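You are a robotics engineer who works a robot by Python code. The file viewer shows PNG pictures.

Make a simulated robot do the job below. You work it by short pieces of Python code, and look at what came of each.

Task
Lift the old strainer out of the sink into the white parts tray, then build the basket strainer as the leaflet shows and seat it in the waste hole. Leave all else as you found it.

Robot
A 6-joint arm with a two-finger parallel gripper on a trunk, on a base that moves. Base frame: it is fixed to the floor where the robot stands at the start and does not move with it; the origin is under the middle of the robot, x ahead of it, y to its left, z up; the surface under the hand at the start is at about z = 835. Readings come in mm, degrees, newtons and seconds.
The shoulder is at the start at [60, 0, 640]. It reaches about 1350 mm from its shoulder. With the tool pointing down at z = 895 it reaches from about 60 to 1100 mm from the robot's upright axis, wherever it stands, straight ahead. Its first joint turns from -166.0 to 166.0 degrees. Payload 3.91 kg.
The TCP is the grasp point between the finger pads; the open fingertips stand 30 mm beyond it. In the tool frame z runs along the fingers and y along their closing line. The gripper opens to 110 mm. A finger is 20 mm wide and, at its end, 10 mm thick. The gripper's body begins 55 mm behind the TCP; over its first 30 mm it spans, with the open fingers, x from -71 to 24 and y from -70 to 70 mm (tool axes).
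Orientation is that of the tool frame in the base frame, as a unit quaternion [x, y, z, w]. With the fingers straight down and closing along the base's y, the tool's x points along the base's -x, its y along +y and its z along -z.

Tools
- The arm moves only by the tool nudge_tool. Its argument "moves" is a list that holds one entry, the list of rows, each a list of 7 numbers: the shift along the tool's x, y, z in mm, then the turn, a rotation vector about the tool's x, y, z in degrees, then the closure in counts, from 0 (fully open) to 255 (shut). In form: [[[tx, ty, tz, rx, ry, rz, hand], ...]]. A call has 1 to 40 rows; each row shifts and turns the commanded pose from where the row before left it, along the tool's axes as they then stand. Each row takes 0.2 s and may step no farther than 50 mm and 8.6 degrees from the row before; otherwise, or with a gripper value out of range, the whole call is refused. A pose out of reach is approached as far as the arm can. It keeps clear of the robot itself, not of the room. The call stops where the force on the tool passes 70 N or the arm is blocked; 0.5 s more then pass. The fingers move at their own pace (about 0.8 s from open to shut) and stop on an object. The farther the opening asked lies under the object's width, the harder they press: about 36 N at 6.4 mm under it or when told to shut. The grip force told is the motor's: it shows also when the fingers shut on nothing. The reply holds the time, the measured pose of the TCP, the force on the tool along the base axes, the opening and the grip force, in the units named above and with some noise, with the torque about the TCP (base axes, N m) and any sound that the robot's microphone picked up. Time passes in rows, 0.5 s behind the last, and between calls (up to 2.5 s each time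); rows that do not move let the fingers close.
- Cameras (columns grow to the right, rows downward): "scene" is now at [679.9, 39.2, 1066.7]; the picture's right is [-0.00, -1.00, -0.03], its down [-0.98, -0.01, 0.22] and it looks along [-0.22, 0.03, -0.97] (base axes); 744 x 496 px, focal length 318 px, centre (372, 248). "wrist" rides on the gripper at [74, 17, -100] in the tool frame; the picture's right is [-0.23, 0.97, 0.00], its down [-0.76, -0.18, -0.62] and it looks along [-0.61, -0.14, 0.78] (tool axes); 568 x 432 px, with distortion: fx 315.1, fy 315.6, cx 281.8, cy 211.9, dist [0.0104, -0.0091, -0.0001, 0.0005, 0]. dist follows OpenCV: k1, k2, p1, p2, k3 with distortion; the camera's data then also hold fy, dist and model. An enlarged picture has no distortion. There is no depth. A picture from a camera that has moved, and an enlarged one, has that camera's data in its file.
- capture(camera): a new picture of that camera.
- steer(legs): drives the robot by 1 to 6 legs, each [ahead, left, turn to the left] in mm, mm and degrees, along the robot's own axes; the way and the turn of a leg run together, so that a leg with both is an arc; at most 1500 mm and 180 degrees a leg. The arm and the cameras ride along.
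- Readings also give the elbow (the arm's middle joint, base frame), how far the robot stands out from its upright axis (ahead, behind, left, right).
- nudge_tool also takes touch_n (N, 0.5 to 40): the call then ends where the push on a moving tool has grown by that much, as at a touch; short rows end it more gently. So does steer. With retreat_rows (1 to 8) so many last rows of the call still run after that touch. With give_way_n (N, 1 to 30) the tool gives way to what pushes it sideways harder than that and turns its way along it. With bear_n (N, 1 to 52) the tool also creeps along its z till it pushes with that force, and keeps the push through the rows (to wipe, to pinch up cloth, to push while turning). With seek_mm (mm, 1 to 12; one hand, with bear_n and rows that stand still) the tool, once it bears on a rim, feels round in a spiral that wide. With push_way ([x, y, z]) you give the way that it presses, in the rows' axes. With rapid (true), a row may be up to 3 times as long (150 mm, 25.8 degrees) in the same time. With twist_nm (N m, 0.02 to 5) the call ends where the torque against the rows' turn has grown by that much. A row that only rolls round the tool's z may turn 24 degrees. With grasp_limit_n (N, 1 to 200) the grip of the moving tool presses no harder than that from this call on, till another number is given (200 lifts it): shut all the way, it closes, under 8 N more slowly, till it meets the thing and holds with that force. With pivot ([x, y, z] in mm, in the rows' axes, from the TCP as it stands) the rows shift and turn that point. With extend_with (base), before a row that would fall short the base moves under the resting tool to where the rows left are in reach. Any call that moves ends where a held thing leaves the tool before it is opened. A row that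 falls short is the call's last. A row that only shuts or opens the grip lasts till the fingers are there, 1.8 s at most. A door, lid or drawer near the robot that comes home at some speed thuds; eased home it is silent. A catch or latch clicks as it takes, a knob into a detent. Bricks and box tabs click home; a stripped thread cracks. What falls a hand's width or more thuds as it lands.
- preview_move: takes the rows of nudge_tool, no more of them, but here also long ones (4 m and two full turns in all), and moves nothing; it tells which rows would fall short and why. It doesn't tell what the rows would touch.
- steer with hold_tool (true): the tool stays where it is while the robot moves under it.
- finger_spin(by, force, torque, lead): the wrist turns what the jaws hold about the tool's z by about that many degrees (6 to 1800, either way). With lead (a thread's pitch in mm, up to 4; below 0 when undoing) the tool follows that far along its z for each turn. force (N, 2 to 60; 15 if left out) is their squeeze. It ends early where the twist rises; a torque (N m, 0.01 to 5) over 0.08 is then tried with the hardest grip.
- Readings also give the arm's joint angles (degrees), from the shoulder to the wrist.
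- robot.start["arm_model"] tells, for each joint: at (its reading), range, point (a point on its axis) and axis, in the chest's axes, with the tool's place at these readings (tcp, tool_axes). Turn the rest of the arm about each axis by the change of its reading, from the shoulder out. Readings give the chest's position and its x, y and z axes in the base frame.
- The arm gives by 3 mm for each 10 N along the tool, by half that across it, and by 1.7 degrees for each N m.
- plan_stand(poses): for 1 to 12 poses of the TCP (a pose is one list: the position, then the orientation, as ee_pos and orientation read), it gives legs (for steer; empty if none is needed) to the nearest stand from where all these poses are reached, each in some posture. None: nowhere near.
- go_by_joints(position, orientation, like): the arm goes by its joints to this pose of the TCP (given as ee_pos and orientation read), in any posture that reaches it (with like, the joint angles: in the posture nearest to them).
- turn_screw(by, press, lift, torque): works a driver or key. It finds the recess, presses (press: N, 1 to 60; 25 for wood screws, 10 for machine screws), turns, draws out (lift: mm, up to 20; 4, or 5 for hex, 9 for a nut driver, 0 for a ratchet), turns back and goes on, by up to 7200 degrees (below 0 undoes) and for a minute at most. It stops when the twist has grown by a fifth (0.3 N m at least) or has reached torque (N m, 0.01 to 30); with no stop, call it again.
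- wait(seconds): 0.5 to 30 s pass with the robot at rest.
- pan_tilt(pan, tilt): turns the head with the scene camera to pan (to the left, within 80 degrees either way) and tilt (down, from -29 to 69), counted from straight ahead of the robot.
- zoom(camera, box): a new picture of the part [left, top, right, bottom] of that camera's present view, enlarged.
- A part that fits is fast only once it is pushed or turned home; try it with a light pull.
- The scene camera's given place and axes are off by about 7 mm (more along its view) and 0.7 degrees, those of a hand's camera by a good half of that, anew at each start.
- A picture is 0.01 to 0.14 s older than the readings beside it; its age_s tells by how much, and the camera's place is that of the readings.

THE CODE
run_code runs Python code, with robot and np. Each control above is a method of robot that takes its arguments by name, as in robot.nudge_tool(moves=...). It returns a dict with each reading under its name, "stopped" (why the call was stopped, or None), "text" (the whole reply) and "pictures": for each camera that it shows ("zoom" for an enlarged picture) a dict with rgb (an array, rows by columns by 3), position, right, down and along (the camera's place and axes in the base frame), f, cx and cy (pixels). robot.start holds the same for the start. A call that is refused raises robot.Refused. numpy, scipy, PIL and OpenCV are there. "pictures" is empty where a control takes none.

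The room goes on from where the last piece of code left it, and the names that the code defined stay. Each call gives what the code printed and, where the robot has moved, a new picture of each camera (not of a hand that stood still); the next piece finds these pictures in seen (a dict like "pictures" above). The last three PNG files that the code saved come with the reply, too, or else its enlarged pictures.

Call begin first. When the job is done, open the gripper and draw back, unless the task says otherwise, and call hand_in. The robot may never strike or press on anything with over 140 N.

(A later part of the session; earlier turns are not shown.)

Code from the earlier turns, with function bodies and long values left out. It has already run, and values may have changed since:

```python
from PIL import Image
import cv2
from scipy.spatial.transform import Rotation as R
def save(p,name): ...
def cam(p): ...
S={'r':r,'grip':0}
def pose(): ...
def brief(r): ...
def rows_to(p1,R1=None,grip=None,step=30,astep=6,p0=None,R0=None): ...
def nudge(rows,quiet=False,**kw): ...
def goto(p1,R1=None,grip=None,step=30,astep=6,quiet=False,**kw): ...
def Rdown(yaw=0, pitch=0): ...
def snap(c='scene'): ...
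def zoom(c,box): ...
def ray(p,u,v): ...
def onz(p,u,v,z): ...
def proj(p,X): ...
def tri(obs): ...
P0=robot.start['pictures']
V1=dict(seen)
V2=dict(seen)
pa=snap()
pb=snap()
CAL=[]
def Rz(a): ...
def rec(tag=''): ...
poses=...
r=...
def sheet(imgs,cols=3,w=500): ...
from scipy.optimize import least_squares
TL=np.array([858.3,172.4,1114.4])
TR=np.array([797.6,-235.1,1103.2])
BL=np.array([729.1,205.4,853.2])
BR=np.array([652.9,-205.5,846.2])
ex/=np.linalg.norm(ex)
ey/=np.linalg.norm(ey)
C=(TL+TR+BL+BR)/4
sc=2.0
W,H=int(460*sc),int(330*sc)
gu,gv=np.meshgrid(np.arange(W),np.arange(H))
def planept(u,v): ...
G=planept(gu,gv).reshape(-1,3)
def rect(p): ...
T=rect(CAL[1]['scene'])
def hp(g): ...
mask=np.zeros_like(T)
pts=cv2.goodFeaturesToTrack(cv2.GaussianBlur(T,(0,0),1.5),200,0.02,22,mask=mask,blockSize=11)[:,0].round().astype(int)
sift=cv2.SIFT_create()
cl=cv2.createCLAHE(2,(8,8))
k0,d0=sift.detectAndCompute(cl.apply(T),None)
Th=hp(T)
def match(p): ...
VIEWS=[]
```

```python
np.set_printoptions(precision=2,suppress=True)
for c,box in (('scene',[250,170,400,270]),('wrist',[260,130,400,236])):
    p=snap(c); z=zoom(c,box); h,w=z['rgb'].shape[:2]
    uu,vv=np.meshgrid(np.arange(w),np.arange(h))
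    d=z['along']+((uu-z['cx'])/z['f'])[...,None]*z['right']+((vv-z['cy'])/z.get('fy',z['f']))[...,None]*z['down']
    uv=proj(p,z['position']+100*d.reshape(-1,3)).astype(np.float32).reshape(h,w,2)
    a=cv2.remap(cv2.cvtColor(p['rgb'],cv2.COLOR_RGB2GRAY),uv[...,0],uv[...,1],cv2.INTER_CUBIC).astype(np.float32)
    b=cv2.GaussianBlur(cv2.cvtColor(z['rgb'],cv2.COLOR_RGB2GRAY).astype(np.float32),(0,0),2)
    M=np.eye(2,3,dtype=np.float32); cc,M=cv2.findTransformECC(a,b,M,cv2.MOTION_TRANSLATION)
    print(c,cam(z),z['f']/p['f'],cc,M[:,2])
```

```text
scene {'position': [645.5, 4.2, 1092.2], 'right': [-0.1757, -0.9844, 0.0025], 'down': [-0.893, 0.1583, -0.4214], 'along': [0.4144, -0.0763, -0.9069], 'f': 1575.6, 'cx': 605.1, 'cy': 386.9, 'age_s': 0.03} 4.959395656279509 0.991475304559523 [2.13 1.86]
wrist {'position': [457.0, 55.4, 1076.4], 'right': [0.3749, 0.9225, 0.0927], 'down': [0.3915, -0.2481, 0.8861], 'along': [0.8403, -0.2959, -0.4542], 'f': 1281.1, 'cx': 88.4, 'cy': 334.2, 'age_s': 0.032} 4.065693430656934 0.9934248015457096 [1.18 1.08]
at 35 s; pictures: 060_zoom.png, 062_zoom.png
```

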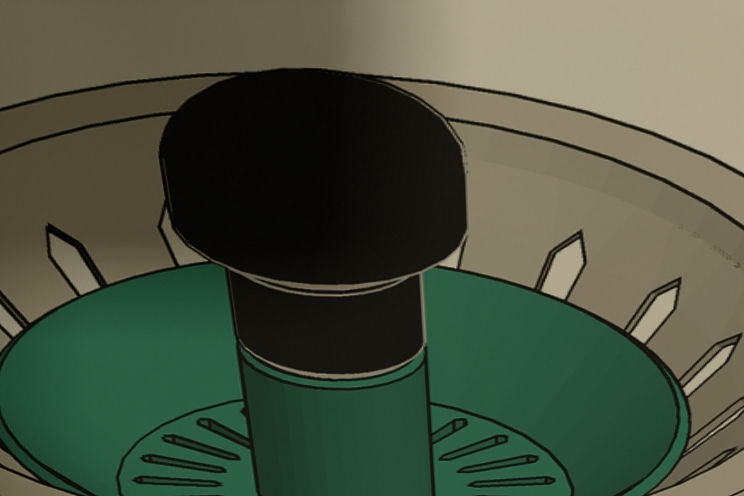

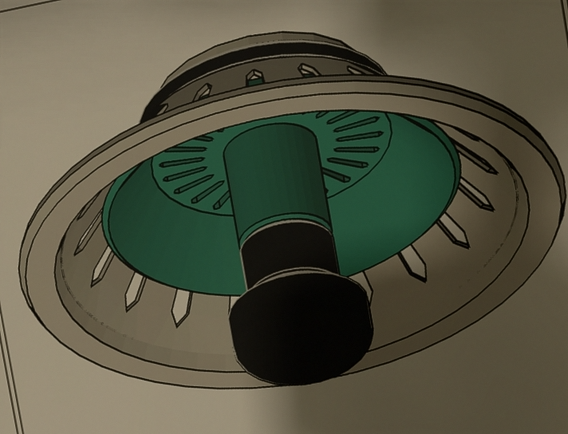

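```python
DELTA={'scene':np.zeros(6),'wrist':np.zeros(6)}
def fix(p,c,dl=None,extra=None,fs=1.0):
    dl=DELTA[c] if dl is None else dl
    M=np.c_[p['right'],p['down'],p['along']]
    U,_,Vt=np.linalg.svd(M);M=U@Vt
    if extra is not None: dl=dl+extra
    M2=M@R.from_rotvec(np.radians(dl[3:])).as_matrix()
    q=dict(p); q['position']=np.array(p['position'])+M@dl[:3]; q['right'],q['down'],q['along']=M2.T
    q['cx']=p['cx']-0.5;q['cy']=p['cy']-0.5;q['f']=p['f']*fs
    if 'fy' in p: q['fy']=p['fy']*fs
    q['cam']=c
    return q
nrm=np.cross(ex,ey)
def leafpts(a):
    u=(pts[:,0]-W/2)/sc;v=(pts[:,1]-H/2)/sc
    den=1+a[6]*1e-4*u+a[7]*1e-4*v
    x=(u*(1+a[0]*1e-2)+a[1]*1e-2*v+a[2])/den;y=(v*(1+a[3]*1e-2)+a[4]*1e-2*u+a[5])/den
    z=a[8]+a[9]*1e-2*x+a[10]*1e-2*y
    return C+x[:,None]*ex+y[:,None]*ey+z[:,None]*nrm
def res(x,views,perview,usef):
    X=leafpts(x[12:23]);out=[]
    for j,(c,p,m,k) in enumerate(views):
        ex_=x[25+6*j:31+6*j] if perview else None
        q=fix(p,c,x[:6] if c=='scene' else x[6:12],ex_,1+usef*0.01*(x[23] if c=='scene' else x[24]))
        out.append(((proj(q,X[m[:,0].astype(int)])-m[:,1:])/0.3).ravel()*min(1,np.sqrt(40/len(m))))
    out.append(x[23:25]*0.01)
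    if perview: out.append((x[25:].reshape(-1,6)/[.3,.3,.3,.05,.05,.05]).ravel())
    return np.concatenate(out)
for perview,usef in((0,0),(0,1),(1,0),(1,1)):
    x0=np.zeros(25+6*len(VIEWS)*perview)
    s=least_squares(res,x0,args=(VIEWS,perview,usef),loss='soft_l1',f_scale=2)
    print(perview,usef,'cost',round(s.cost),'scene',s.x[:6],'wrist',s.x[6:12],'f',s.x[23:25])
    if perview==1 and usef==0: best=s.x.copy()
    if not perview:
        X=leafpts(s.x[12:23])
        print([round(float(np.median(np.linalg.norm(proj(fix(p,c,s.x[:6] if c=='scene' else s.x[6:12],None,1+usef*0.01*(s.x[23] if c=='scene' else s.x[24])),X[m[:,0].astype(int)])-m[:,1:],axis=1))),2) for c,p,m,k in VIEWS])
print(best[25:].reshape(-1,6))
```

```text
0 0 cost 1119 scene [ 9.07 -0.75  9.75  0.08  0.28 -0.62] wrist [ 0.49 -5.11  5.08 -0.13 -0.09 -0.  ] f [0. 0.]
[0.12, 0.36, 0.1, 0.79, 0.21, 0.61, 0.27, 1.23, 0.18, 0.54, 0.16, 0.5, 0.17, 0.66, 0.34, 0.53, 0.13, 0.93, 0.12, 0.38]
0 1 cost 1104 scene [ 9.13 -0.78 10.03  0.08  0.26 -0.62] wrist [ 0.52 -5.02  3.92 -0.12 -0.09  0.  ] f [-0.13  0.33]
[0.09, 0.37, 0.09, 0.8, 0.21, 0.63, 0.28, 1.23, 0.17, 0.51, 0.15, 0.5, 0.17, 0.65, 0.31, 0.53, 0.16, 0.94, 0.12, 0.37]
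1 0 cost 159 scene [ 8.97 -0.8   9.52  0.09  0.27 -0.57] wrist [ 0.83 -3.49  5.99  0.06 -0.12 -0.03] f [0. 0.]
1 1 cost 159 scene [ 8.98 -0.79  9.71  0.09  0.27 -0.57] wrist [ 0.82 -3.47  6.06  0.07 -0.11 -0.03] f [-0.09 -0.04]
[[-0.03 -0.02 -0.03  0.   -0.   -0.01]
 [ 0.16  0.15  0.04 -0.05  0.05  0.01]
 [ 0.03 -0.03 -0.02 -0.    0.    0.  ]
 [-0.34 -0.17 -0.18  0.05 -0.09  0.05]
 [ 0.06  0.21 -0.09 -0.03  0.01  0.01]
 [ 0.25 -0.44  0.31  0.09  0.01  0.05]
 [ 0.18 -0.21 -0.01  0.01  0.02 -0.01]
 [ 0.31 -0.48  0.04  0.12  0.07 -0.04]
 [ 0.07  0.01 -0.14 -0.01  0.    0.01]
 [-0.    0.2   0.17 -0.06  0.   -0.03]
 [-0.05 -0.15  0.09  0.01  0.   -0.01]
 [-0.32  0.07 -0.47  0.01 -0.01  0.  ]
 [-0.06  0.09  0.02  0.01 -0.01 -0.  ]
 [ 0.05  0.18 -1.24 -0.03  0.01 -0.05]
 [-0.15  0.17  0.08 -0.   -0.02  0.  ]
 [ 0.06  0.05  0.61 -0.   -0.01 -0.05]
 [-0.11  0.02  0.1  -0.   -0.02  0.  ]
 [-0.41  0.13  0.1  -0.02 -0.12  0.04]
 [ 0.05 -0.08  0.    0.01  0.01 -0.  ]
 [ 0.15  0.15  0.03 -0.05  0.05  0.01]]
at 35 s; pictures: none, as the robot has not moved
```

```python
def Tcam(p):
    T=np.eye(4);M=np.c_[p['right'],p['down'],p['along']];U,_,Vt=np.linalg.svd(M);T[:3,:3]=U@Vt;T[:3,3]=p['position'];return T
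def Ttool(r):
    T=np.eye(4);T[:3,:3]=R.from_quat(r['orientation']).as_matrix();T[:3,3]=r['ee_pos'];return T
for d in CAL:
    out=[]
    for a,b in ((Ttool(d['r']),Tcam(d['scene'])),(Ttool(d['r']),Tcam(d['wrist'])),(Tcam(d['scene']),Tcam(d['wrist']))):
        X=np.linalg.inv(a)@b; out.append(np.r_[X[:3,3],np.degrees(R.from_matrix(X[:3,:3]).as_rotvec())])
    print(*out)
def res2(x,views):
    X=leafpts(x[12:23]);out=[]
    for j,(c,p,m,k) in enumerate(views):
        q=fix(p,c,x[:6] if c=='scene' else x[6:12])
        if c=='wrist':
            q['f']*=1+0.01*x[23];q['fy']*=1+0.01*x[24];q['cx']+=x[25];q['cy']+=x[26];q['dist']=q['dist']+np.r_[x[27:31]*0.01,0]
        out.append(((proj(q,X[m[:,0].astype(int)])-m[:,1:])/0.3).ravel()*min(1,np.sqrt(40/len(m))))
    return np.concatenate(out)
s=least_squares(res2,np.zeros(31),args=(VIEWS,),loss='soft_l1',f_scale=2);print(s.cost,s.x)
```

```text
[-110.81    0.8   -32.35    0.06   -0.05  -89.98] [  72.88   18.2  -101.14  -27.25  -34.58   98.73] [ -17.33  183.61  -69.02   -6.54   55.12 -158.2 ]
[-111.56   -0.11  -31.54    0.13    0.02  -89.89] [  72.19   18.33 -100.01  -27.35  -34.78   98.64] [ -17.98  183.69  -68.73   -6.46   55.4  -158.21]
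[-109.     -0.02  -31.54   -0.02   -0.14  -89.95] [  74.55   16.67 -101.1   -27.48  -34.55   98.71] [ -16.66  183.48  -69.77   -6.45   55.32 -158.2 ]
[-109.65   -0.28  -31.08    0.08   -0.08  -89.99] [  73.98   16.23 -100.07  -27.5   -34.69   98.75] [ -16.47  183.51  -69.32   -6.43   55.36 -158.05]
[-110.61    0.67  -31.76    0.04   -0.    -90.  ] [  73.55   18.16 -100.75  -27.29  -34.51   98.76] [ -17.48  184.13  -69.07   -6.42   55.14 -158.14]
[-109.08   -0.67  -30.78   -0.01    0.04  -89.87] [ 74.31  17.92 -99.32 -27.19 -34.65  98.8 ] [ -18.15  183.47  -68.45   -6.57   55.27 -158.18]
[-109.59   -0.04  -32.05   -0.     -0.15  -89.99] [ 73.61  17.19 -99.47 -27.45 -34.52  98.81] [ -17.32  183.09  -67.69   -6.45   55.19 -158.11]
1058.6718576334465 [ 9.05 -0.8   9.85  0.07  0.28 -0.62  0.52 -4.97  2.87  0.25 -0.19 -0.01
  2.22  1.23 11.8   0.67 -2.78  5.85  1.16  1.12 14.76 -2.84 -2.52  0.66
  0.4  -0.57 -2.07  1.09 -0.36 -0.05 -0.02]
at 35 s; pictures: none, as the robot has not moved
```

```python
def withT(p,T,c):
    q=dict(p);q['position']=T[:3,3].copy();q['right'],q['down'],q['along']=T[:3,:3].T.copy();q['cx']=p['cx']-.5;q['cy']=p['cy']-.5;q['cam']=c;return q
def T6(v):
    T=np.eye(4);T[:3,:3]=R.from_rotvec(np.radians(v[3:])).as_matrix();T[:3,3]=v[:3];return T
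def v6(T): return np.r_[T[:3,3],np.degrees(R.from_matrix(T[:3,:3]).as_rotvec())]
Xsw0=np.linalg.inv(Tcam(CAL[1]['scene']))@Tcam(CAL[1]['wrist'])
def res3(x,views,ret=False):
    X=leafpts(x[12:23]);out=[]
    for j,(c,p,m,k) in enumerate(views):
        if c=='wrist':
            if k>=100: continue
            q=withT(p,Tcam(CAL[k]['scene'])@Xsw0@T6(x[6:12]),c)
        else: q=withT(p,Tcam(p)@T6(x[:6]),c)
        e=proj(q,X[m[:,0].astype(int)])-m[:,1:]
        out.append(round(float(np.median(np.linalg.norm(e,axis=1))),2) if ret else (e/0.3).ravel()*min(1,np.sqrt(40/len(m))))
    return out if ret else np.concatenate(out)
s=least_squares(res3,np.zeros(23),args=(VIEWS,),loss='soft_l1',f_scale=2);print(s.cost,s.x);print(res3(s.x,VIEWS,True))
B3=s.x.copy()
for i in range(4):
    r=robot.wait(seconds=0.5);a=snap('scene');b=snap('wrist');print(r['ee_pos'],r['orientation'],a['position'],b['position'],r['head pan, tilt'])
```

```text
156.46381871744904 [ 9.13 -0.74  9.83  0.08  0.28 -0.62  0.18 -3.38  6.14  0.18 -0.17  0.03
  2.14  1.28 11.84  0.51 -2.79  5.79  1.13  1.19 14.65 -2.78 -2.71]
[0.08, 0.11, 0.02, 0.12, 0.17, 0.21, 0.13, 0.26, 0.1, 0.14, 0.14, 0.2, 0.16, 0.15, 0.24, 0.12, 0.07]
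[560.9, 19.1, 1017.1] [0.085, 0.973, -0.021, 0.214] [ 645.5    4.2 1092.2] [ 457.    55.3 1076.5] [0.0, -0.1]
[560.9, 19.1, 1017.1] [0.085, 0.973, -0.021, 0.214] [ 645.5    4.2 1092.2] [ 457.    55.3 1076.4] [0.0, -0.1]
[560.9, 19.1, 1017.1] [0.085, 0.973, -0.021, 0.214] [ 645.5    4.2 1092.2] [ 457.    55.3 1076.5] [0.0, -0.1]
[560.9, 19.1, 1017.1] [0.085, 0.973, -0.021, 0.214] [ 645.5    4.2 1092.2] [ 457.    55.3 1076.5] [0.0, -0.1]
at 37 s; pictures: scene, wrist
```

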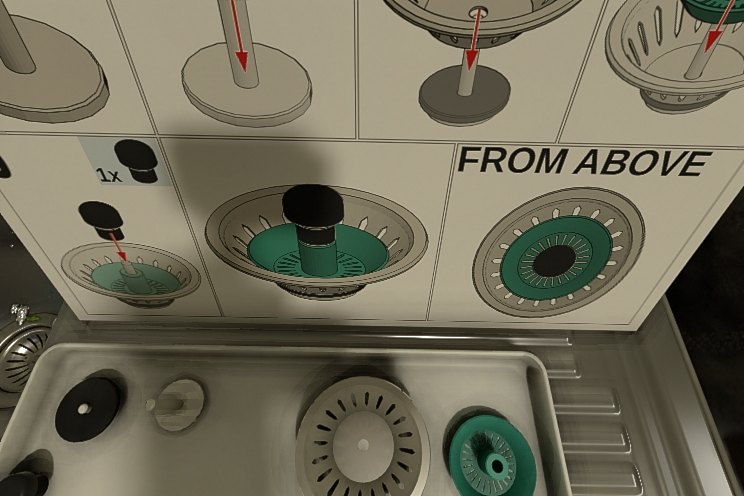

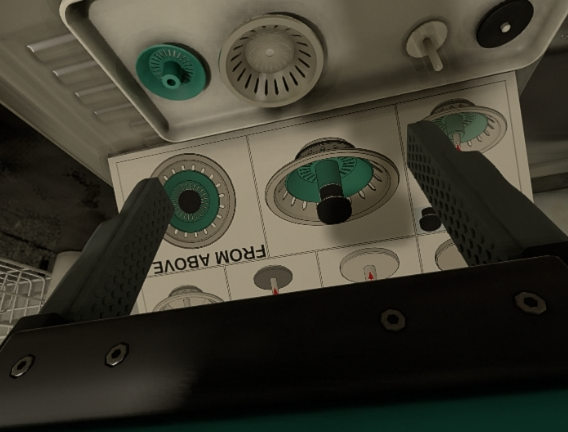

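```python
LX=leafpts(B3[12:23]); LC=LX.mean(0); LN=np.linalg.svd(LX-LC)[2][2]; LN*=-np.sign(LN[0]); print('leaflet',LC,LN, np.degrees(np.arctan2(-LN[1],-LN[0])), np.degrees(np.arcsin(LN[2])))
DS=T6(B3[:6])
Tw_true=Tcam(CAL[6]['scene'])@Xsw0@T6(B3[6:12])
a0=snap('scene'); Tw_true=Tcam(a0)@Xsw0@T6(B3[6:12])
# mean tool->scene(reported) at tilt 0
X0=np.mean([v6(np.linalg.inv(Ttool(d['r']))@Tcam(d['scene'])) for d in CAL],axis=0); print(X0)
Tt_true=Tcam(a0)@np.linalg.inv(T6(X0))
r=robot.pan_tilt(pan=0,tilt=33); r=robot.wait(seconds=1);S['r']=r;print(r['ee_pos'],r['head pan, tilt'])
a1=snap('scene')
XSW=np.linalg.inv(Tcam(a1))@Tw_true; XST=np.linalg.inv(Tcam(a1))@Tt_true
print('tool->scene true',v6(np.linalg.inv(XST)@DS)); print('tool->wrist true',v6(np.linalg.inv(XST)@XSW))
def cur():
    return Tcam(snap('scene'))
def S_(p): return withT(p,Tcam(p)@DS,'scene')
def look(): 
    a=snap('scene');b=snap('wrist');T=Tcam(a)
    return {'scene':S_(a),'wrist':withT(b,T@XSW,'wrist'),'T':T@XST,'Ts':T}
def zs(box): return S_(zoom('scene',box))
def zw(box):
    T=cur(); return withT(zoom('wrist',box),T@XSW,'wrist')
def zat(c,X,w=124,L=None):
    L=L or look(); u,v=proj(L[c],X)[0]; Wd,Hd=(744,496) if c=='scene' else (568,432); h=w*Hd/Wd
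    l=min(max(0,u-w/2),Wd-w);t=min(max(0,v-h/2),Hd-h)
    z=zoom(c,[round(l),round(t),round(l+w),round(t+h)])
    return S_(z) if c=='scene' else withT(z,L['Ts']@XSW,'wrist')
CAL2=[]
for p_,R_ in [([520,20,1050],Rdown(0,26)),([520,20,1050],Rdown(0,26)*Rz(-90)),([520,20,1050],Rdown(0,26)*Rz(-135)),([520,20,1050],Rdown(0,26)*Rz(-168))]:
    r=goto(p_,R_,quiet=True,astep=8); r=robot.wait(seconds=0.5);S['r']=r
    print(r['ee_pos'],r['stands out'],r['joint angles'],r['head pan, tilt'],r['stopped'])
    CAL2.append({'r':r,'scene':snap('scene'),'wrist':snap('wrist')})
```

```text
leaflet [768.89 -40.3  973.84] [-0.85  0.16  0.5 ] -10.61145840133761 29.9881498088332
[-110.04    0.05  -31.59    0.04   -0.05  -89.95]
[560.9, 19.1, 1017.1] [0.0, 29.7]
tool->scene true [-53.86  -8.99 -23.17 -23.19  23.33 -88.44]
tool->wrist true [ 72.5   18.07 -93.22 -27.17 -34.62  98.75]
[518.2, 20.1, 1050.5] [576.0, 305.0, 305.0, 305.0] [-3.1, -22.2, 0.0, 114.0, -1.3, 62.0, 3.3] [0.0, 29.7] None
[522.2, 18.9, 1050.7] [593.0, 305.0, 305.0, 305.0] [-3.1, -21.8, 0.0, 113.7, -1.7, 62.3, -86.3] [0.0, 29.7] None
[518.3, 20.4, 1049.7] [579.0, 305.0, 305.0, 305.0] [-3.3, -22.2, 0.0, 114.0, -1.6, 62.0, -131.6] [0.0, 29.7] None
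[519.8, 20.9, 1050.6] [556.0, 305.0, 305.0, 305.0] [-3.1, -21.9, 0.0, 113.8, -1.3, 62.2, -164.4] [0.0, 29.7] None
at 49 s; pictures: scene, wrist
```

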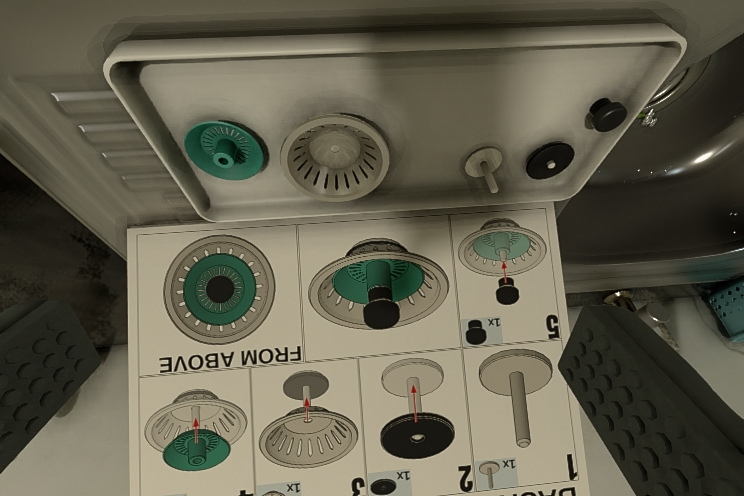

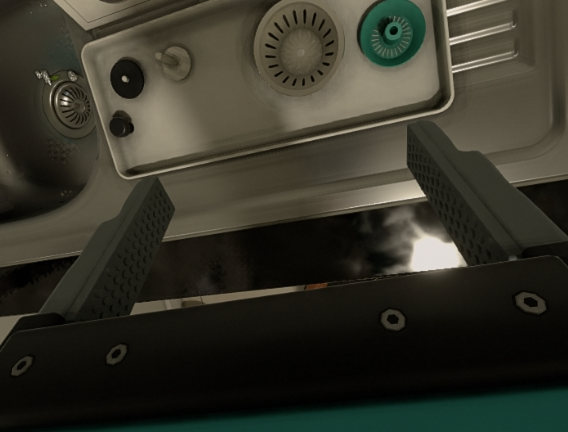

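```python
Ta=cur(); Tw_true=Ta@XSW; Tt_true=Ta@XST
r=robot.pan_tilt(pan=0,tilt=27); r=robot.wait(seconds=1);S['r']=r;print(r['ee_pos'],r['head pan, tilt'],r['ft_force'])
XSW_old,XST_old=XSW,XST
Tb=cur(); XSW=np.linalg.inv(Tb)@Tw_true; XST=np.linalg.inv(Tb)@Tt_true
for d in CAL2:
    for c,q in (('scene',S_(d['scene'])),('wrist',withT(d['wrist'],Tcam(d['scene'])@XSW_old,'wrist'))):
        m=match(q)
        if len(m)>5: e=proj(q,LX[m[:,0].astype(int)])-m[:,1:]; print(c,len(m),np.median(e,axis=0))
    print('true tool - reading',(Tcam(d['scene'])@XST_old)[:3,3]-d['r']['ee_pos'])
L=look();print(L['T'][:3,3])
a=S_(P0['scene']);b=S_(V1['scene']);c_=S_(CAL[6]['scene']);d_=S_(CAL2[3]['scene'])
for n,o in {'basket hole':[(a,418,261),(b,395,190),(c_,363,444),(d_,335,148)],'green top':[(a,538,302),(b,474,211),(c_,497,466),(d_,224,160)],'seal peg':[(a,151,183),(b,222,135),(c_,82,409),(d_,551,165)],'stem top':[(a,221,197),(b,270,135),(c_,151,404),(d_,494,189)],'knob':[(a,114,244),(b,191,172),(d_,611,115)]}.items():
    X,e=tri(o);print(n,X,np.round(e,1),'to leaflet',(X-LC)@LN)
save(zat('scene',[660,160,855],w=190,L=L),'z1.png');save(zat('scene',[605,-25,850],w=220,L=L),'z2.png')
```

```text
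[519.9, 21.0, 1050.6] [0.0, 27.0] [0.2, -0.4, -0.1]
wrist 83 [0.   0.09]
true tool - reading [0.47 0.12 0.11]
scene 77 [ 0.16 -0.06]
wrist 43 [ 0.23 -0.08]
true tool - reading [-1.07  0.83  0.05]
scene 130 [0.19 0.02]
wrist 14 [ 0.53 -0.04]
true tool - reading [0.36 0.61 0.5 ]
scene 130 [0.21 0.08]
true tool - reading [ 0.34 -0.09  0.13]
[ 520.14   20.81 1050.73]
basket hole [620.7    1.89 839.86] [0.4 0.8 0.  0.4] to leaflet 65.915120850379
green top [598.14 -75.8  856.8 ] [0.3 0.2 0.2 0.6] to leaflet 81.19874084310857
seal peg [672.16 176.3  852.72] [0.2 0.5 0.4 0.5] to leaflet 56.349539906693295
stem top [665.68 121.69 872.81] [0.2 0.6 0.4 0.3] to leaflet 63.19924698112919
knob [632.98 207.12 853.07] [1.  1.7 0.9] to leaflet 94.79856814342894
at 51 s; pictures: scene, wrist, z1.png, z2.png
```

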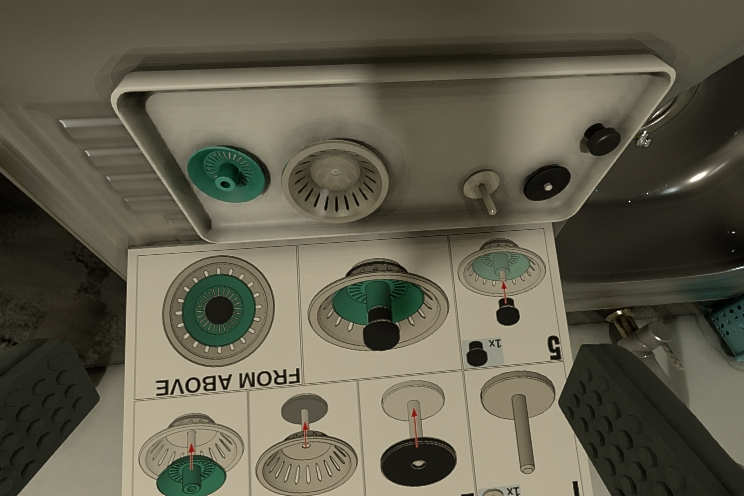

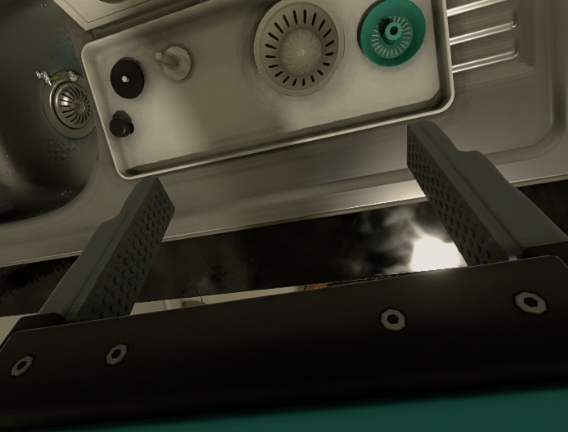

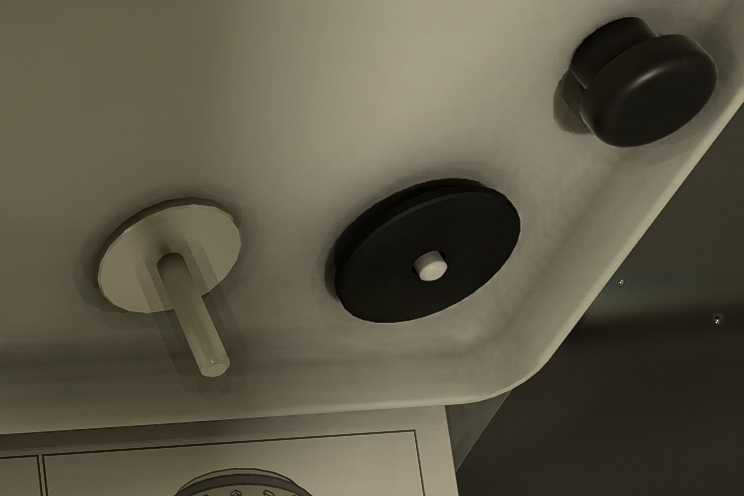

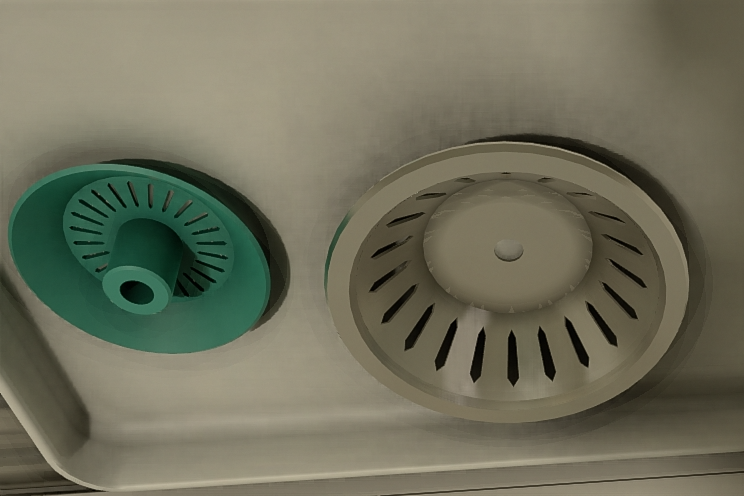

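```python
def tpose():
    T=cur()@XST; return T[:3,3],R.from_matrix(T[:3,:3])
def go(p1,R1=None,grip=None,step=30,astep=8,settle=0.5,**kw):
    # move relative to the camera-based true pose
    p0,R0=tpose(); rows=rows_to(p1,R1,grip,step,astep,p0,R0)
    while rows:
        r=nudge(rows[:40],quiet=True,**kw); rows=rows[40:]
        if r['stopped']: print('STOPPED',r['stopped']); brief(r); return r
    if settle: r=robot.wait(seconds=settle);S['r']=r
    return r
def st():
    p,Rr=tpose(); r=S['r']; M=Rr.as_matrix()
    print('tcp',p,'yaw %.1f'%np.degrees(np.arctan2(-M[1,0],-M[0,0])),'z',np.round(M[:,2]*100,2),'F',r['ft_force'],'M',r['torque'],'gap',r['finger_gap'],r['gripper_force'],'j',r['joint angles'])
r=go([620,150,950],Rdown(165,0)); st()
LA=look()
ZA={n:zat('scene',X,w=w,L=LA) for n,X,w in (('seal',[672,176,850],160),('stem',[665.7,121.7,855],160),('knob',[633,207,845],160))}
for i,n in enumerate(ZA): save(ZA[n],f'z{i}.png')
```

```text
tcp [620.34 149.46 950.63] yaw 165.0 z [  -0.12   -0.33 -100.  ] F [-0.2, 0.0, 0.5] M [-0.03, 0.0, -0.02] gap 110.0 0.1 j [-15.0, -1.3, 0.0, 104.1, -0.1, 77.1, -149.9]
at 53 s; pictures: scene, wrist, z0.png, z1.png, z2.png
```

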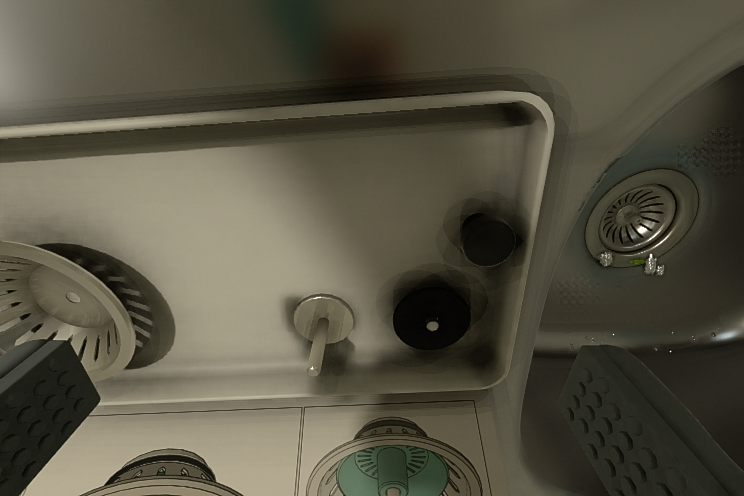

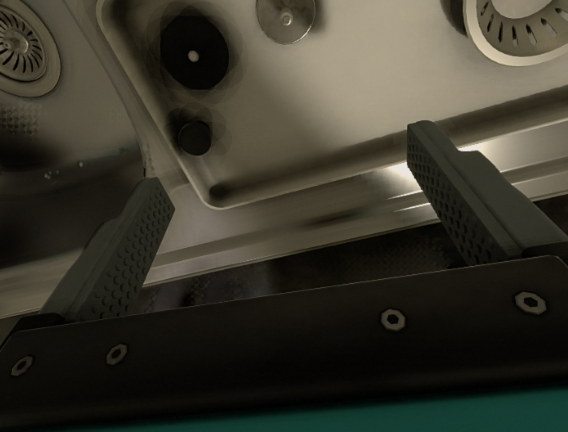

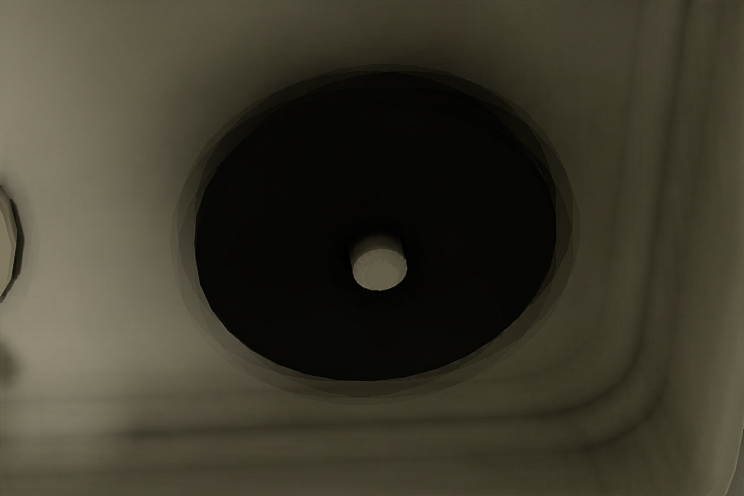

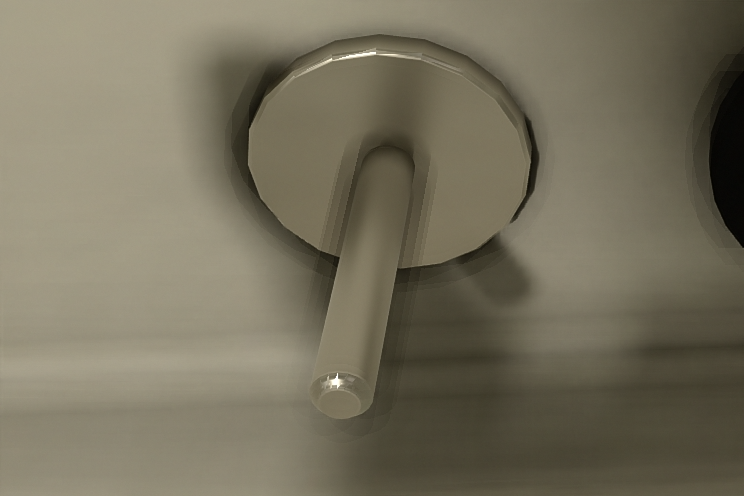

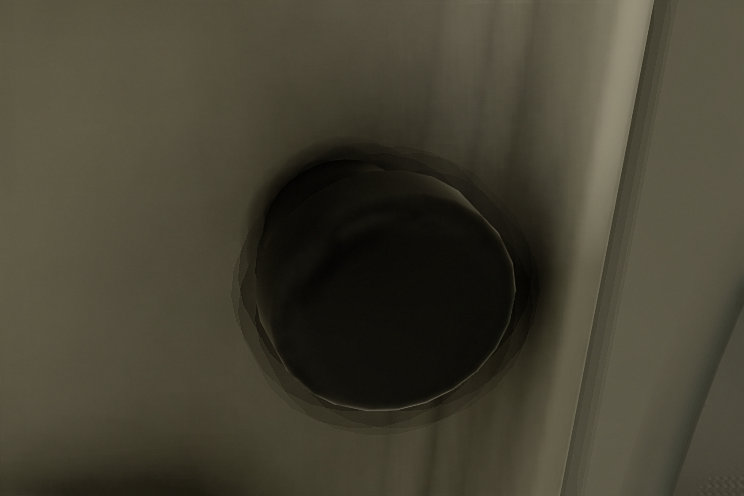

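```python
ZAw={n:zat('wrist',X,w=w,L=LA) for n,X,w in (('seal',[672,176,850],130),('stem',[665.7,121.7,865],130),('knob',[633,207,845],130))}
r=go([570,165,930],Rdown(-10,30)*Rz(-172)); st()
LB=look()
ZB={n:zat('scene',X,w=w,L=LB) for n,X,w in (('seal',[672,176,848],150),('stem',[665.7,121.7,853],170),('knob',[633,207,845],150))}
def gam(im,g=0.55): return (255*(im/255.)**g).astype(np.uint8)
def saveg(p,name,g=0.55): Image.fromarray(gam(p['rgb'],g)).save(name)
for i,n in enumerate(ZB): saveg(ZB[n],f'z{i}.png')
```

```text
tcp [569.75 165.61 929.2 ] yaw 160.7 z [ 49.28  -8.21 -86.63] F [-0.3, -0.1, 1.0] M [0.04, 0.02, 0.01] gap 110.0 0.0 j [-24.1, -13.2, 0.0, 120.6, -21.5, 48.8, -127.0]
at 55 s; pictures: scene, wrist, z0.png, z1.png, z2.png
```

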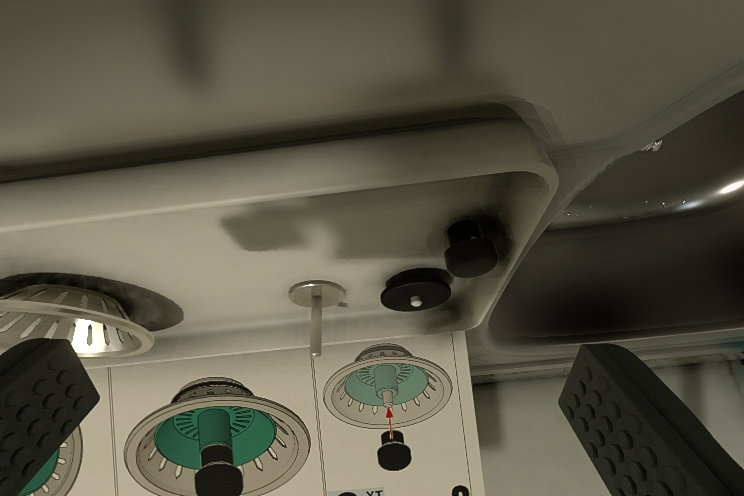

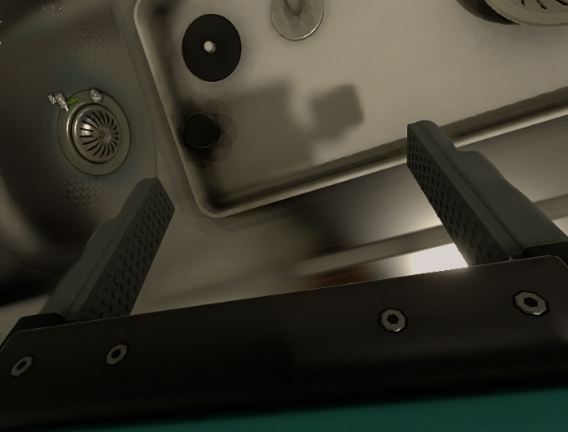

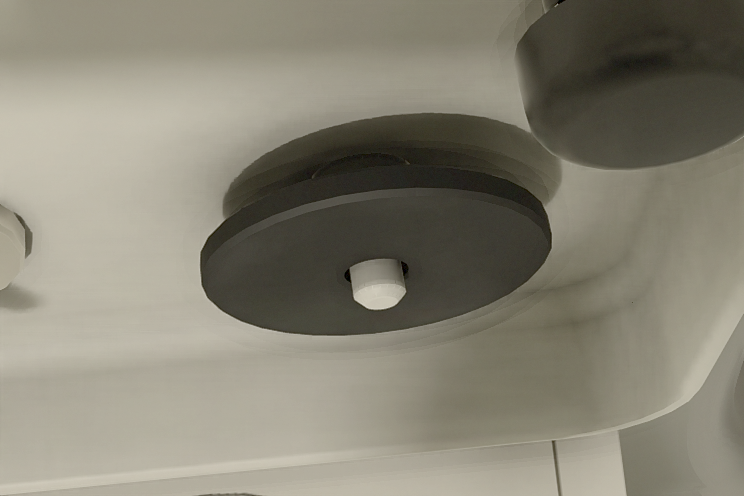

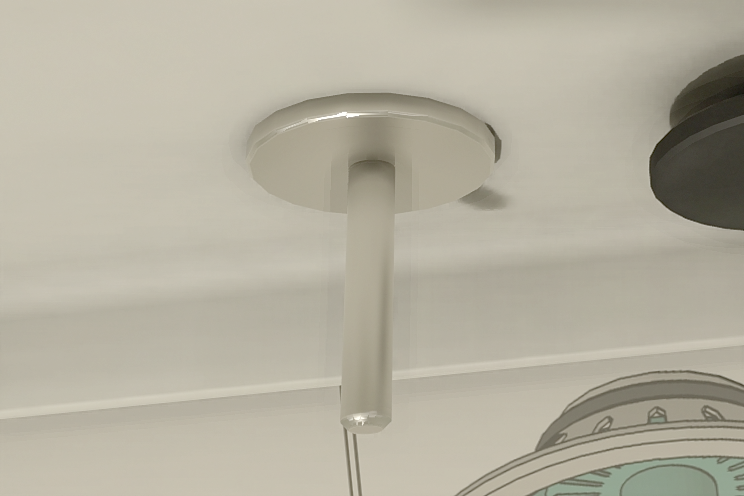

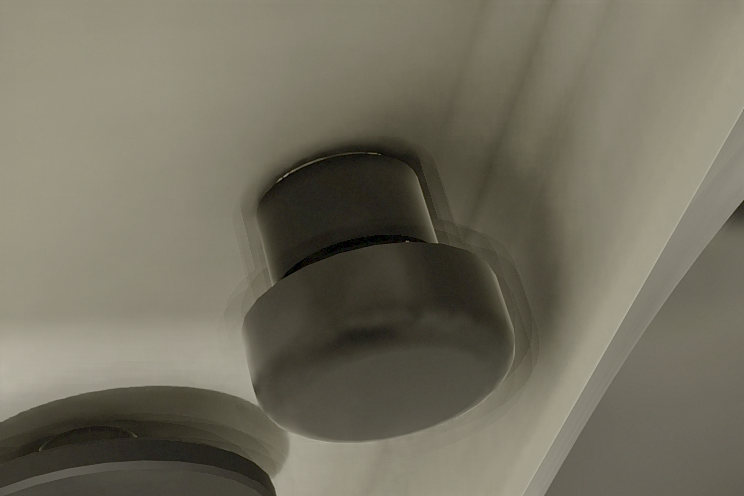

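```python
def fitc(obs,x0,fixed={}):
    # obs: list of (cam, [(u,v),...]); horizontal circle x,y,z,r
    idx=[i for i in range(4) if i not in fixed]
    def full(x):
        y=np.zeros(4);y[idx]=x
        for k,v in fixed.items(): y[k]=v
        return y
    def f(x):
        y=full(x);return [np.linalg.norm(onz(p,u,v,y[2])[:2]-y[:2])-y[3] for p,P in obs for u,v in P]
    s=least_squares(f,np.array(x0,float)[idx]);return full(s.x),float(np.sqrt(np.mean(s.fun**2)))
def circ(c,r,n=120,Rm=None):
    t=np.linspace(0,2*np.pi,n);P=np.c_[r*np.cos(t),r*np.sin(t),0*t]
    if Rm is not None: P=P@Rm.T
    return P+np.array(c[:3])
def over(p,curves,g=0.6,dots=True):
    im=gam(p['rgb'],g).copy();cols=[(255,0,0),(0,255,0),(0,128,255),(255,255,0),(255,0,255),(0,255,255)]
    for k,Cv in enumerate(curves):
        uv=proj(p,Cv)
        for u,v in uv:
            if -10<u<2000 and -10<v<2000: cv2.circle(im,(int(round(u*16)),int(round(v*16))),14,cols[k%6],-1,cv2.LINE_AA,4)
    return im
def sv(im,n): Image.fromarray(im).save(n)
print('stem tip',tri([(ZA['stem'],340,404),(ZB['stem'],366,426)]))
print('flange top',fitc([(ZA['stem'],[(249,155),(530,168),(380,53),(420,266),(300,245),(500,235),(275,95),(490,90)]),(ZB['stem'],[(247,163),(496,155),(372,113),(420,208),(310,205),(300,122)])],[665,121,838,15]))
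print('flange bottom',fitc([(ZA['stem'],[(380,34),(290,70),(480,62),(335,42),(430,41)]),(ZB['stem'],[(370,93),(280,108),(460,106),(320,96),(420,96)])],[665,121,835,15]))
print('peg top',tri([(ZA['seal'],379,271),(ZB['seal'],380,297)]))
print('seal top',fitc([(ZA['seal'],[(195,240),(556,230),(370,381),(250,345),(500,335)]),(ZB['seal'],[(202,280),(551,245),(350,335),(450,318),(260,326),(400,187),(300,203),(500,198)])],[672,176,847,20]))
print('seal bottom',fitc([(ZB['seal'],[(400,164),(300,180),(500,177),(240,208),(535,195)])],[672,176,844,20],{0:672.3,1:176.2}))
print('seal hole',fitc([(ZB['seal'],[(345,275),(409,267),(378,259)])],[672,176,847,3],{0:672.3,1:176.2}))
sv(sheet([gam(ZAw[n]['rgb']) for n in ZAw],3,568),'z0.png')
```

```text
stem tip (array([666.39, 121.04, 874.28]), [0.013080867450333196, 0.013080867450318084])
flange top (array([666.04, 121.23, 841.09,  15.66]), 0.3791687377618071)
flange bottom (array([665.64, 121.61, 838.98,  16.06]), 0.22139808724883153)
peg top (array([672.13, 175.85, 853.37]), [0.05843586093202551, 0.05843586093206143])
seal top (array([671.71, 175.98, 850.12,  18.83]), 0.1886404572122841)
seal bottom (array([672.3 , 176.2 , 847.01,  18.34]), 0.2264277561232784)
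seal hole (array([672.3 , 176.2 , 842.91,  16.24]), 1.8207822943749967)
at 55 s; pictures: z0.png
```

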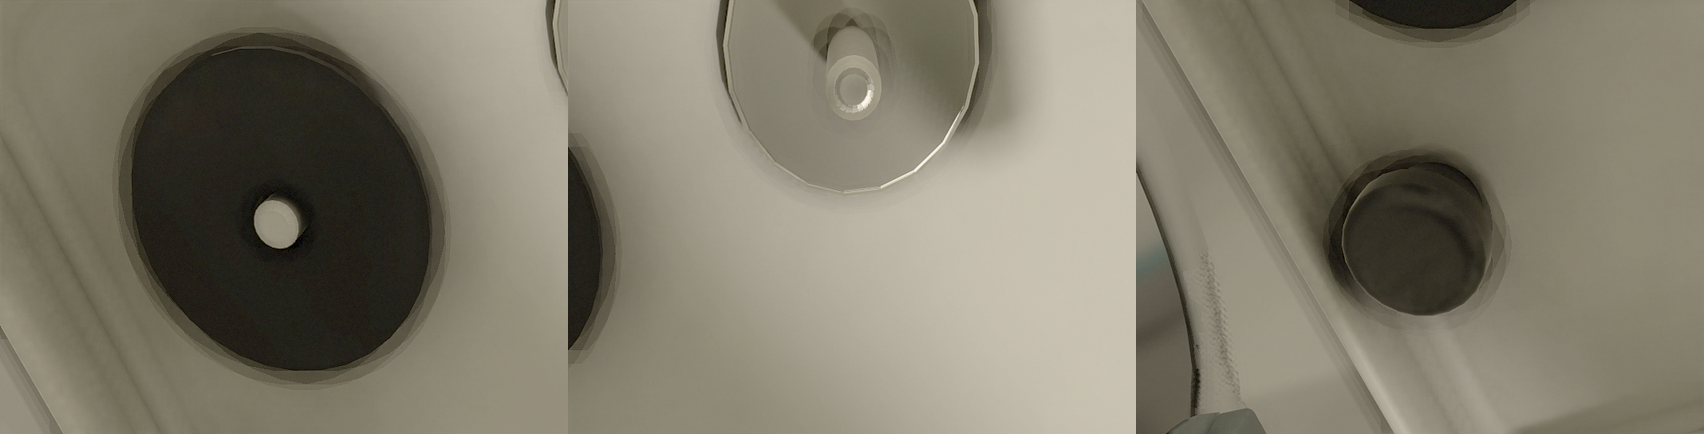

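```python
a=over(ZB['seal'],[circ([672.1,176,850],19),circ([672.1,176,847],19),circ([672.1,176,850],3.5,40),circ([672.1,176,853.4],2.8,40),circ([672.1,176,838.5],6,40)])
b=over(ZB['stem'],[circ([666.3,121.1,841.2],16),circ([666.3,121.1,838.5],16),circ([666.3,121.1,841.2],3,40),circ([666.3,121.1,873.3],3,40),circ([666.3,121.1,874.3],2,40)])
c=over(ZB['knob'],[circ([633,207,838.5],7),circ([633,207,847],10),circ([633,207,855],10)])
d=over(ZA['knob'],[circ([633,207,838.5],7),circ([633,207,847],10),circ([633,207,855],10)])
sv(sheet([a,b,c,d],2,744),'z0.png')
r=go([520,-30,935],Rdown(-10,30)*Rz(-170)); st()
LC_=look()
ZC={n:zat('scene',X,w=w,L=LC_) for n,X,w in (('basket',[620.7,2,850],260),('green',[598,-76,848],200))}
for i,n in enumerate(ZC): saveg(ZC[n],f'z{i+1}.png',0.7)
```

```text
tcp [520.47 -29.86 935.22] yaw 158.6 z [ 49.42  -8.95 -86.48] F [-0.5, -0.2, 0.2] M [0.04, 0.03, -0.01] gap 110.0 0.0 j [1.9, -22.4, 0.0, 126.9, -5.8, 45.7, -158.9]
at 58 s; pictures: scene, wrist, z0.png, z1.png, z2.png
```

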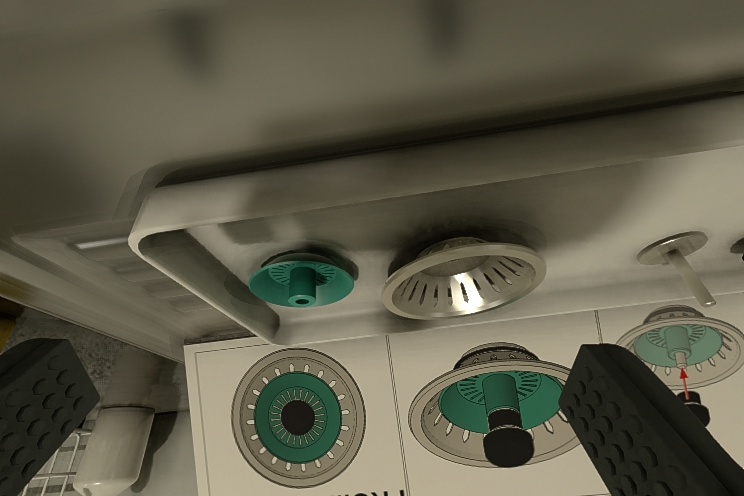

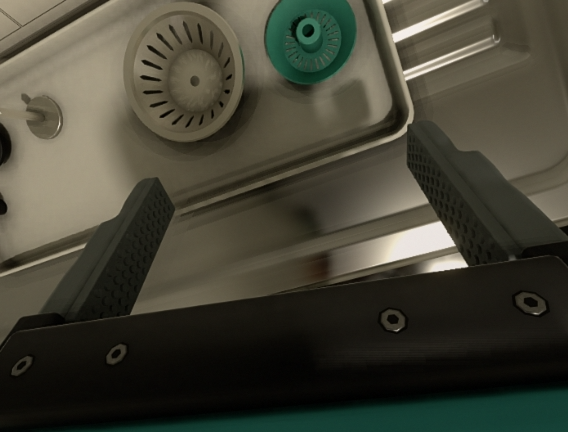

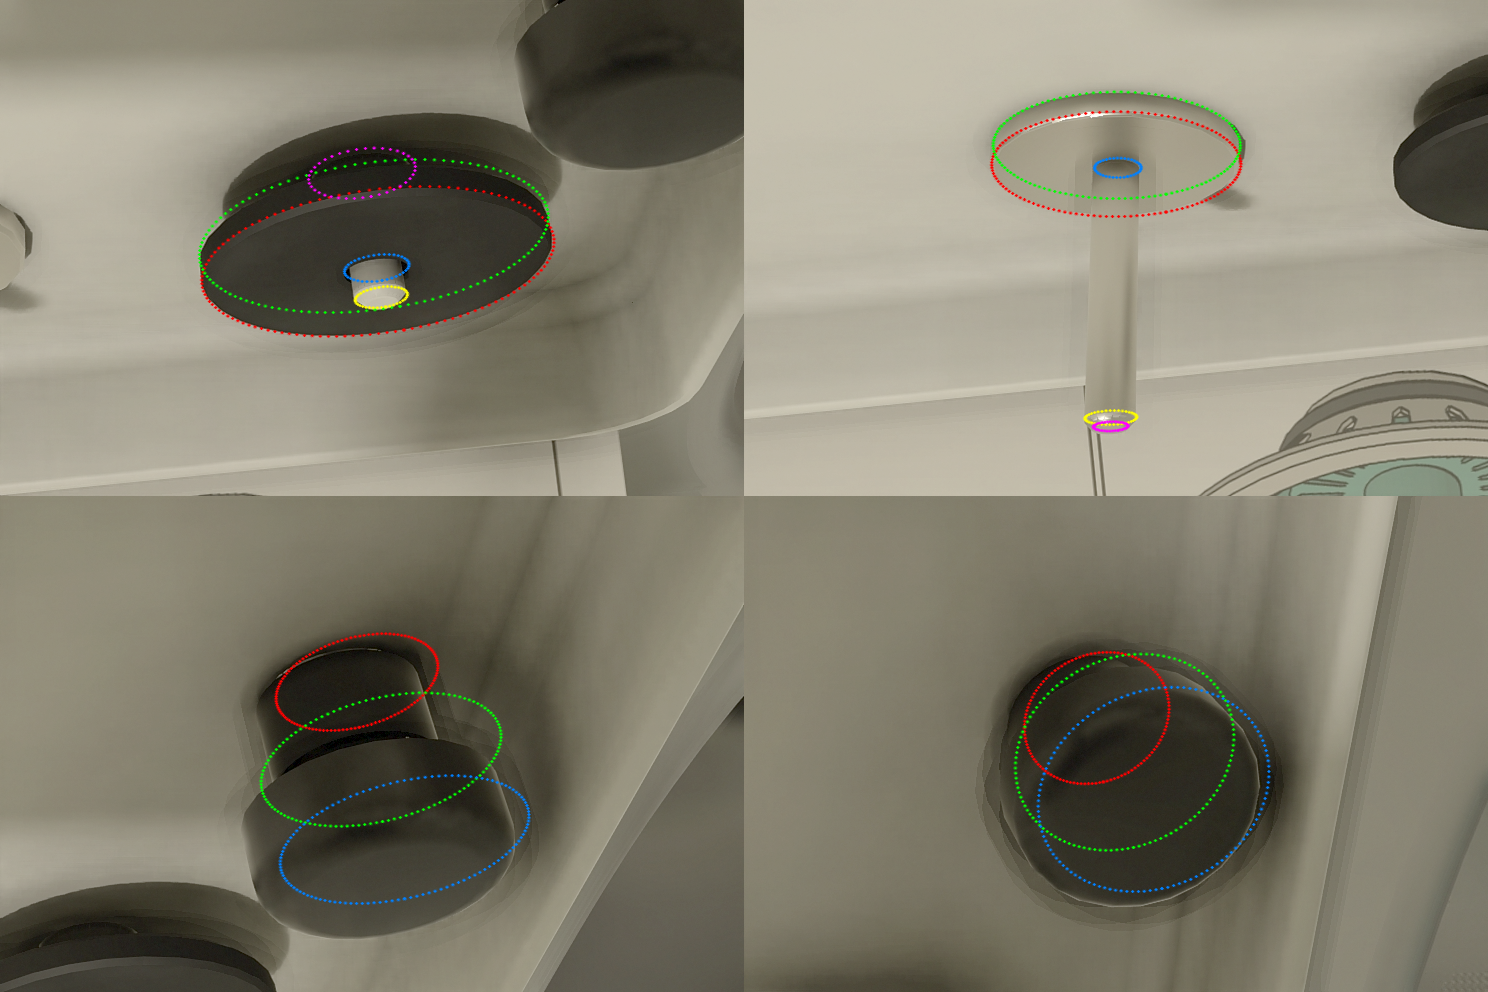

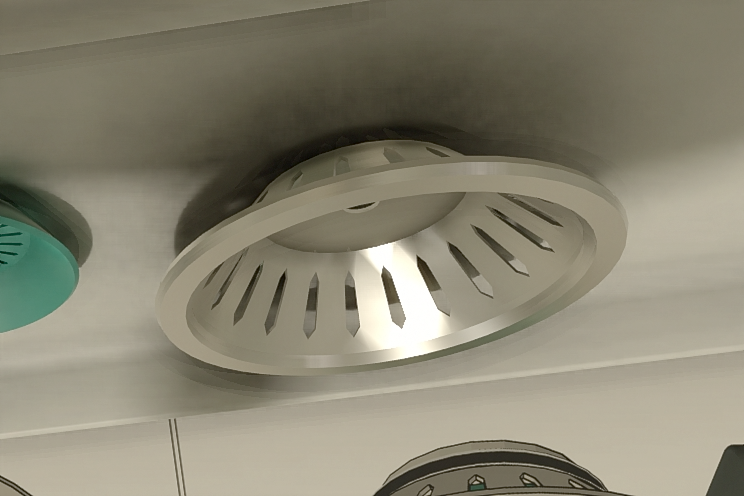

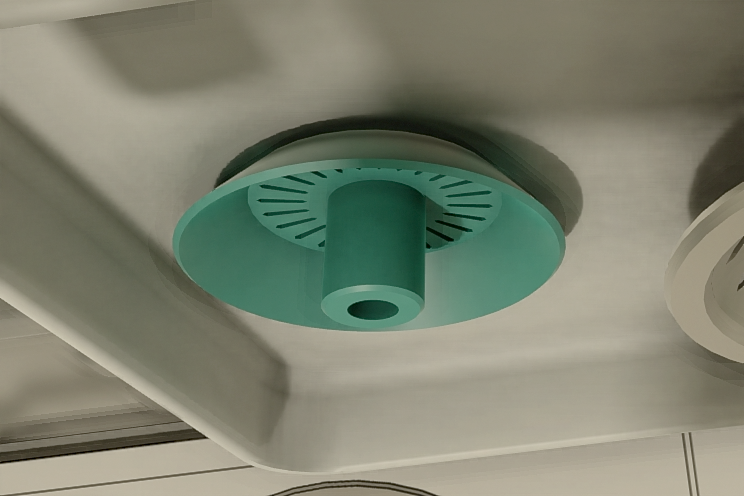

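```python
r=go([600,-25,960],Rdown(158,0)); st()
LD=look()
ZD={n:zat('scene',X,w=w,L=LD) for n,X,w in (('basket',[620.7,2,850],300),('green',[598,-76,848],220))}
for i,n in enumerate(ZD): saveg(ZD[n],f'z{i+1}.png',0.7)
print('knob foot',fitc([(ZB['knob'],[(258,203),(300,167),(360,152),(410,163)]),(ZA['knob'],[(265,215),(300,175),(350,160)])],[634,206,838.5,7],{2:838.5}))
print('knob head bottom',fitc([(ZB['knob'],[(244,320),(290,275),(370,246),(450,246),(495,275)]),(ZA['knob'],[(257,270),(380,170),(450,187)])],[634,206,848,10]))
print('knob head top',fitc([(ZB['knob'],[(256,395),(290,428),(360,442),(450,418),(505,370)]),(ZA['knob'],[(290,375),(370,410),(460,382),(513,290)])],[634,206,856,10]))
print('tray rim corners')
for n,o in {'front-left':[(LA['scene'],546,100),(LB['scene'],554,180),(S_(P0['scene']),91,317)],'back-left':[(LA['scene'],503,382),(LB['scene'],474,326),(S_(P0['scene']),91,113)],'front-right':[(LC_['scene'],130,240),(S_(P0['scene']),565,401)],'back-right':[(LC_['scene'],272,343),(S_(P0['scene']),626,216)]}.items(): print(n,tri(o))
```

```text
tcp [599.12 -25.26 961.14] yaw 158.0 z [   0.27    0.25 -100.  ] F [-0.5, -0.1, 0.6] M [-0.05, 0.0, 0.03] gap 110.0 0.0 j [2.8, -5.3, 0.0, 107.1, 0.2, 77.9, -160.7]
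knob foot (array([633.75, 205.18, 838.5 ,   7.03]), 0.5060492533770438)
knob head bottom (array([632.32, 204.91, 851.72,  10.47]), 0.043472506144942386)
knob head top (array([632.08, 204.69, 858.34,  10.03]), 0.32303793773256256)
tray rim corners
front-left (array([583.17, 224.57, 862.93]), [0.5255243647399974, 1.1135869175322768, 1.3309917744289836])
back-left (array([713.56, 204.4 , 857.16]), [0.7113116100169247, 0.15067881053056917, 0.5821477041460068])
front-right (array([ 525.4 , -102.55,  858.26]), [0.914636980921695, 0.9146369809216695])
back-right (array([ 654.8 , -127.8 ,  853.76]), [2.1373032433678882, 2.1373032433677213])
at 60 s; pictures: scene, wrist, z1.png, z2.png
```

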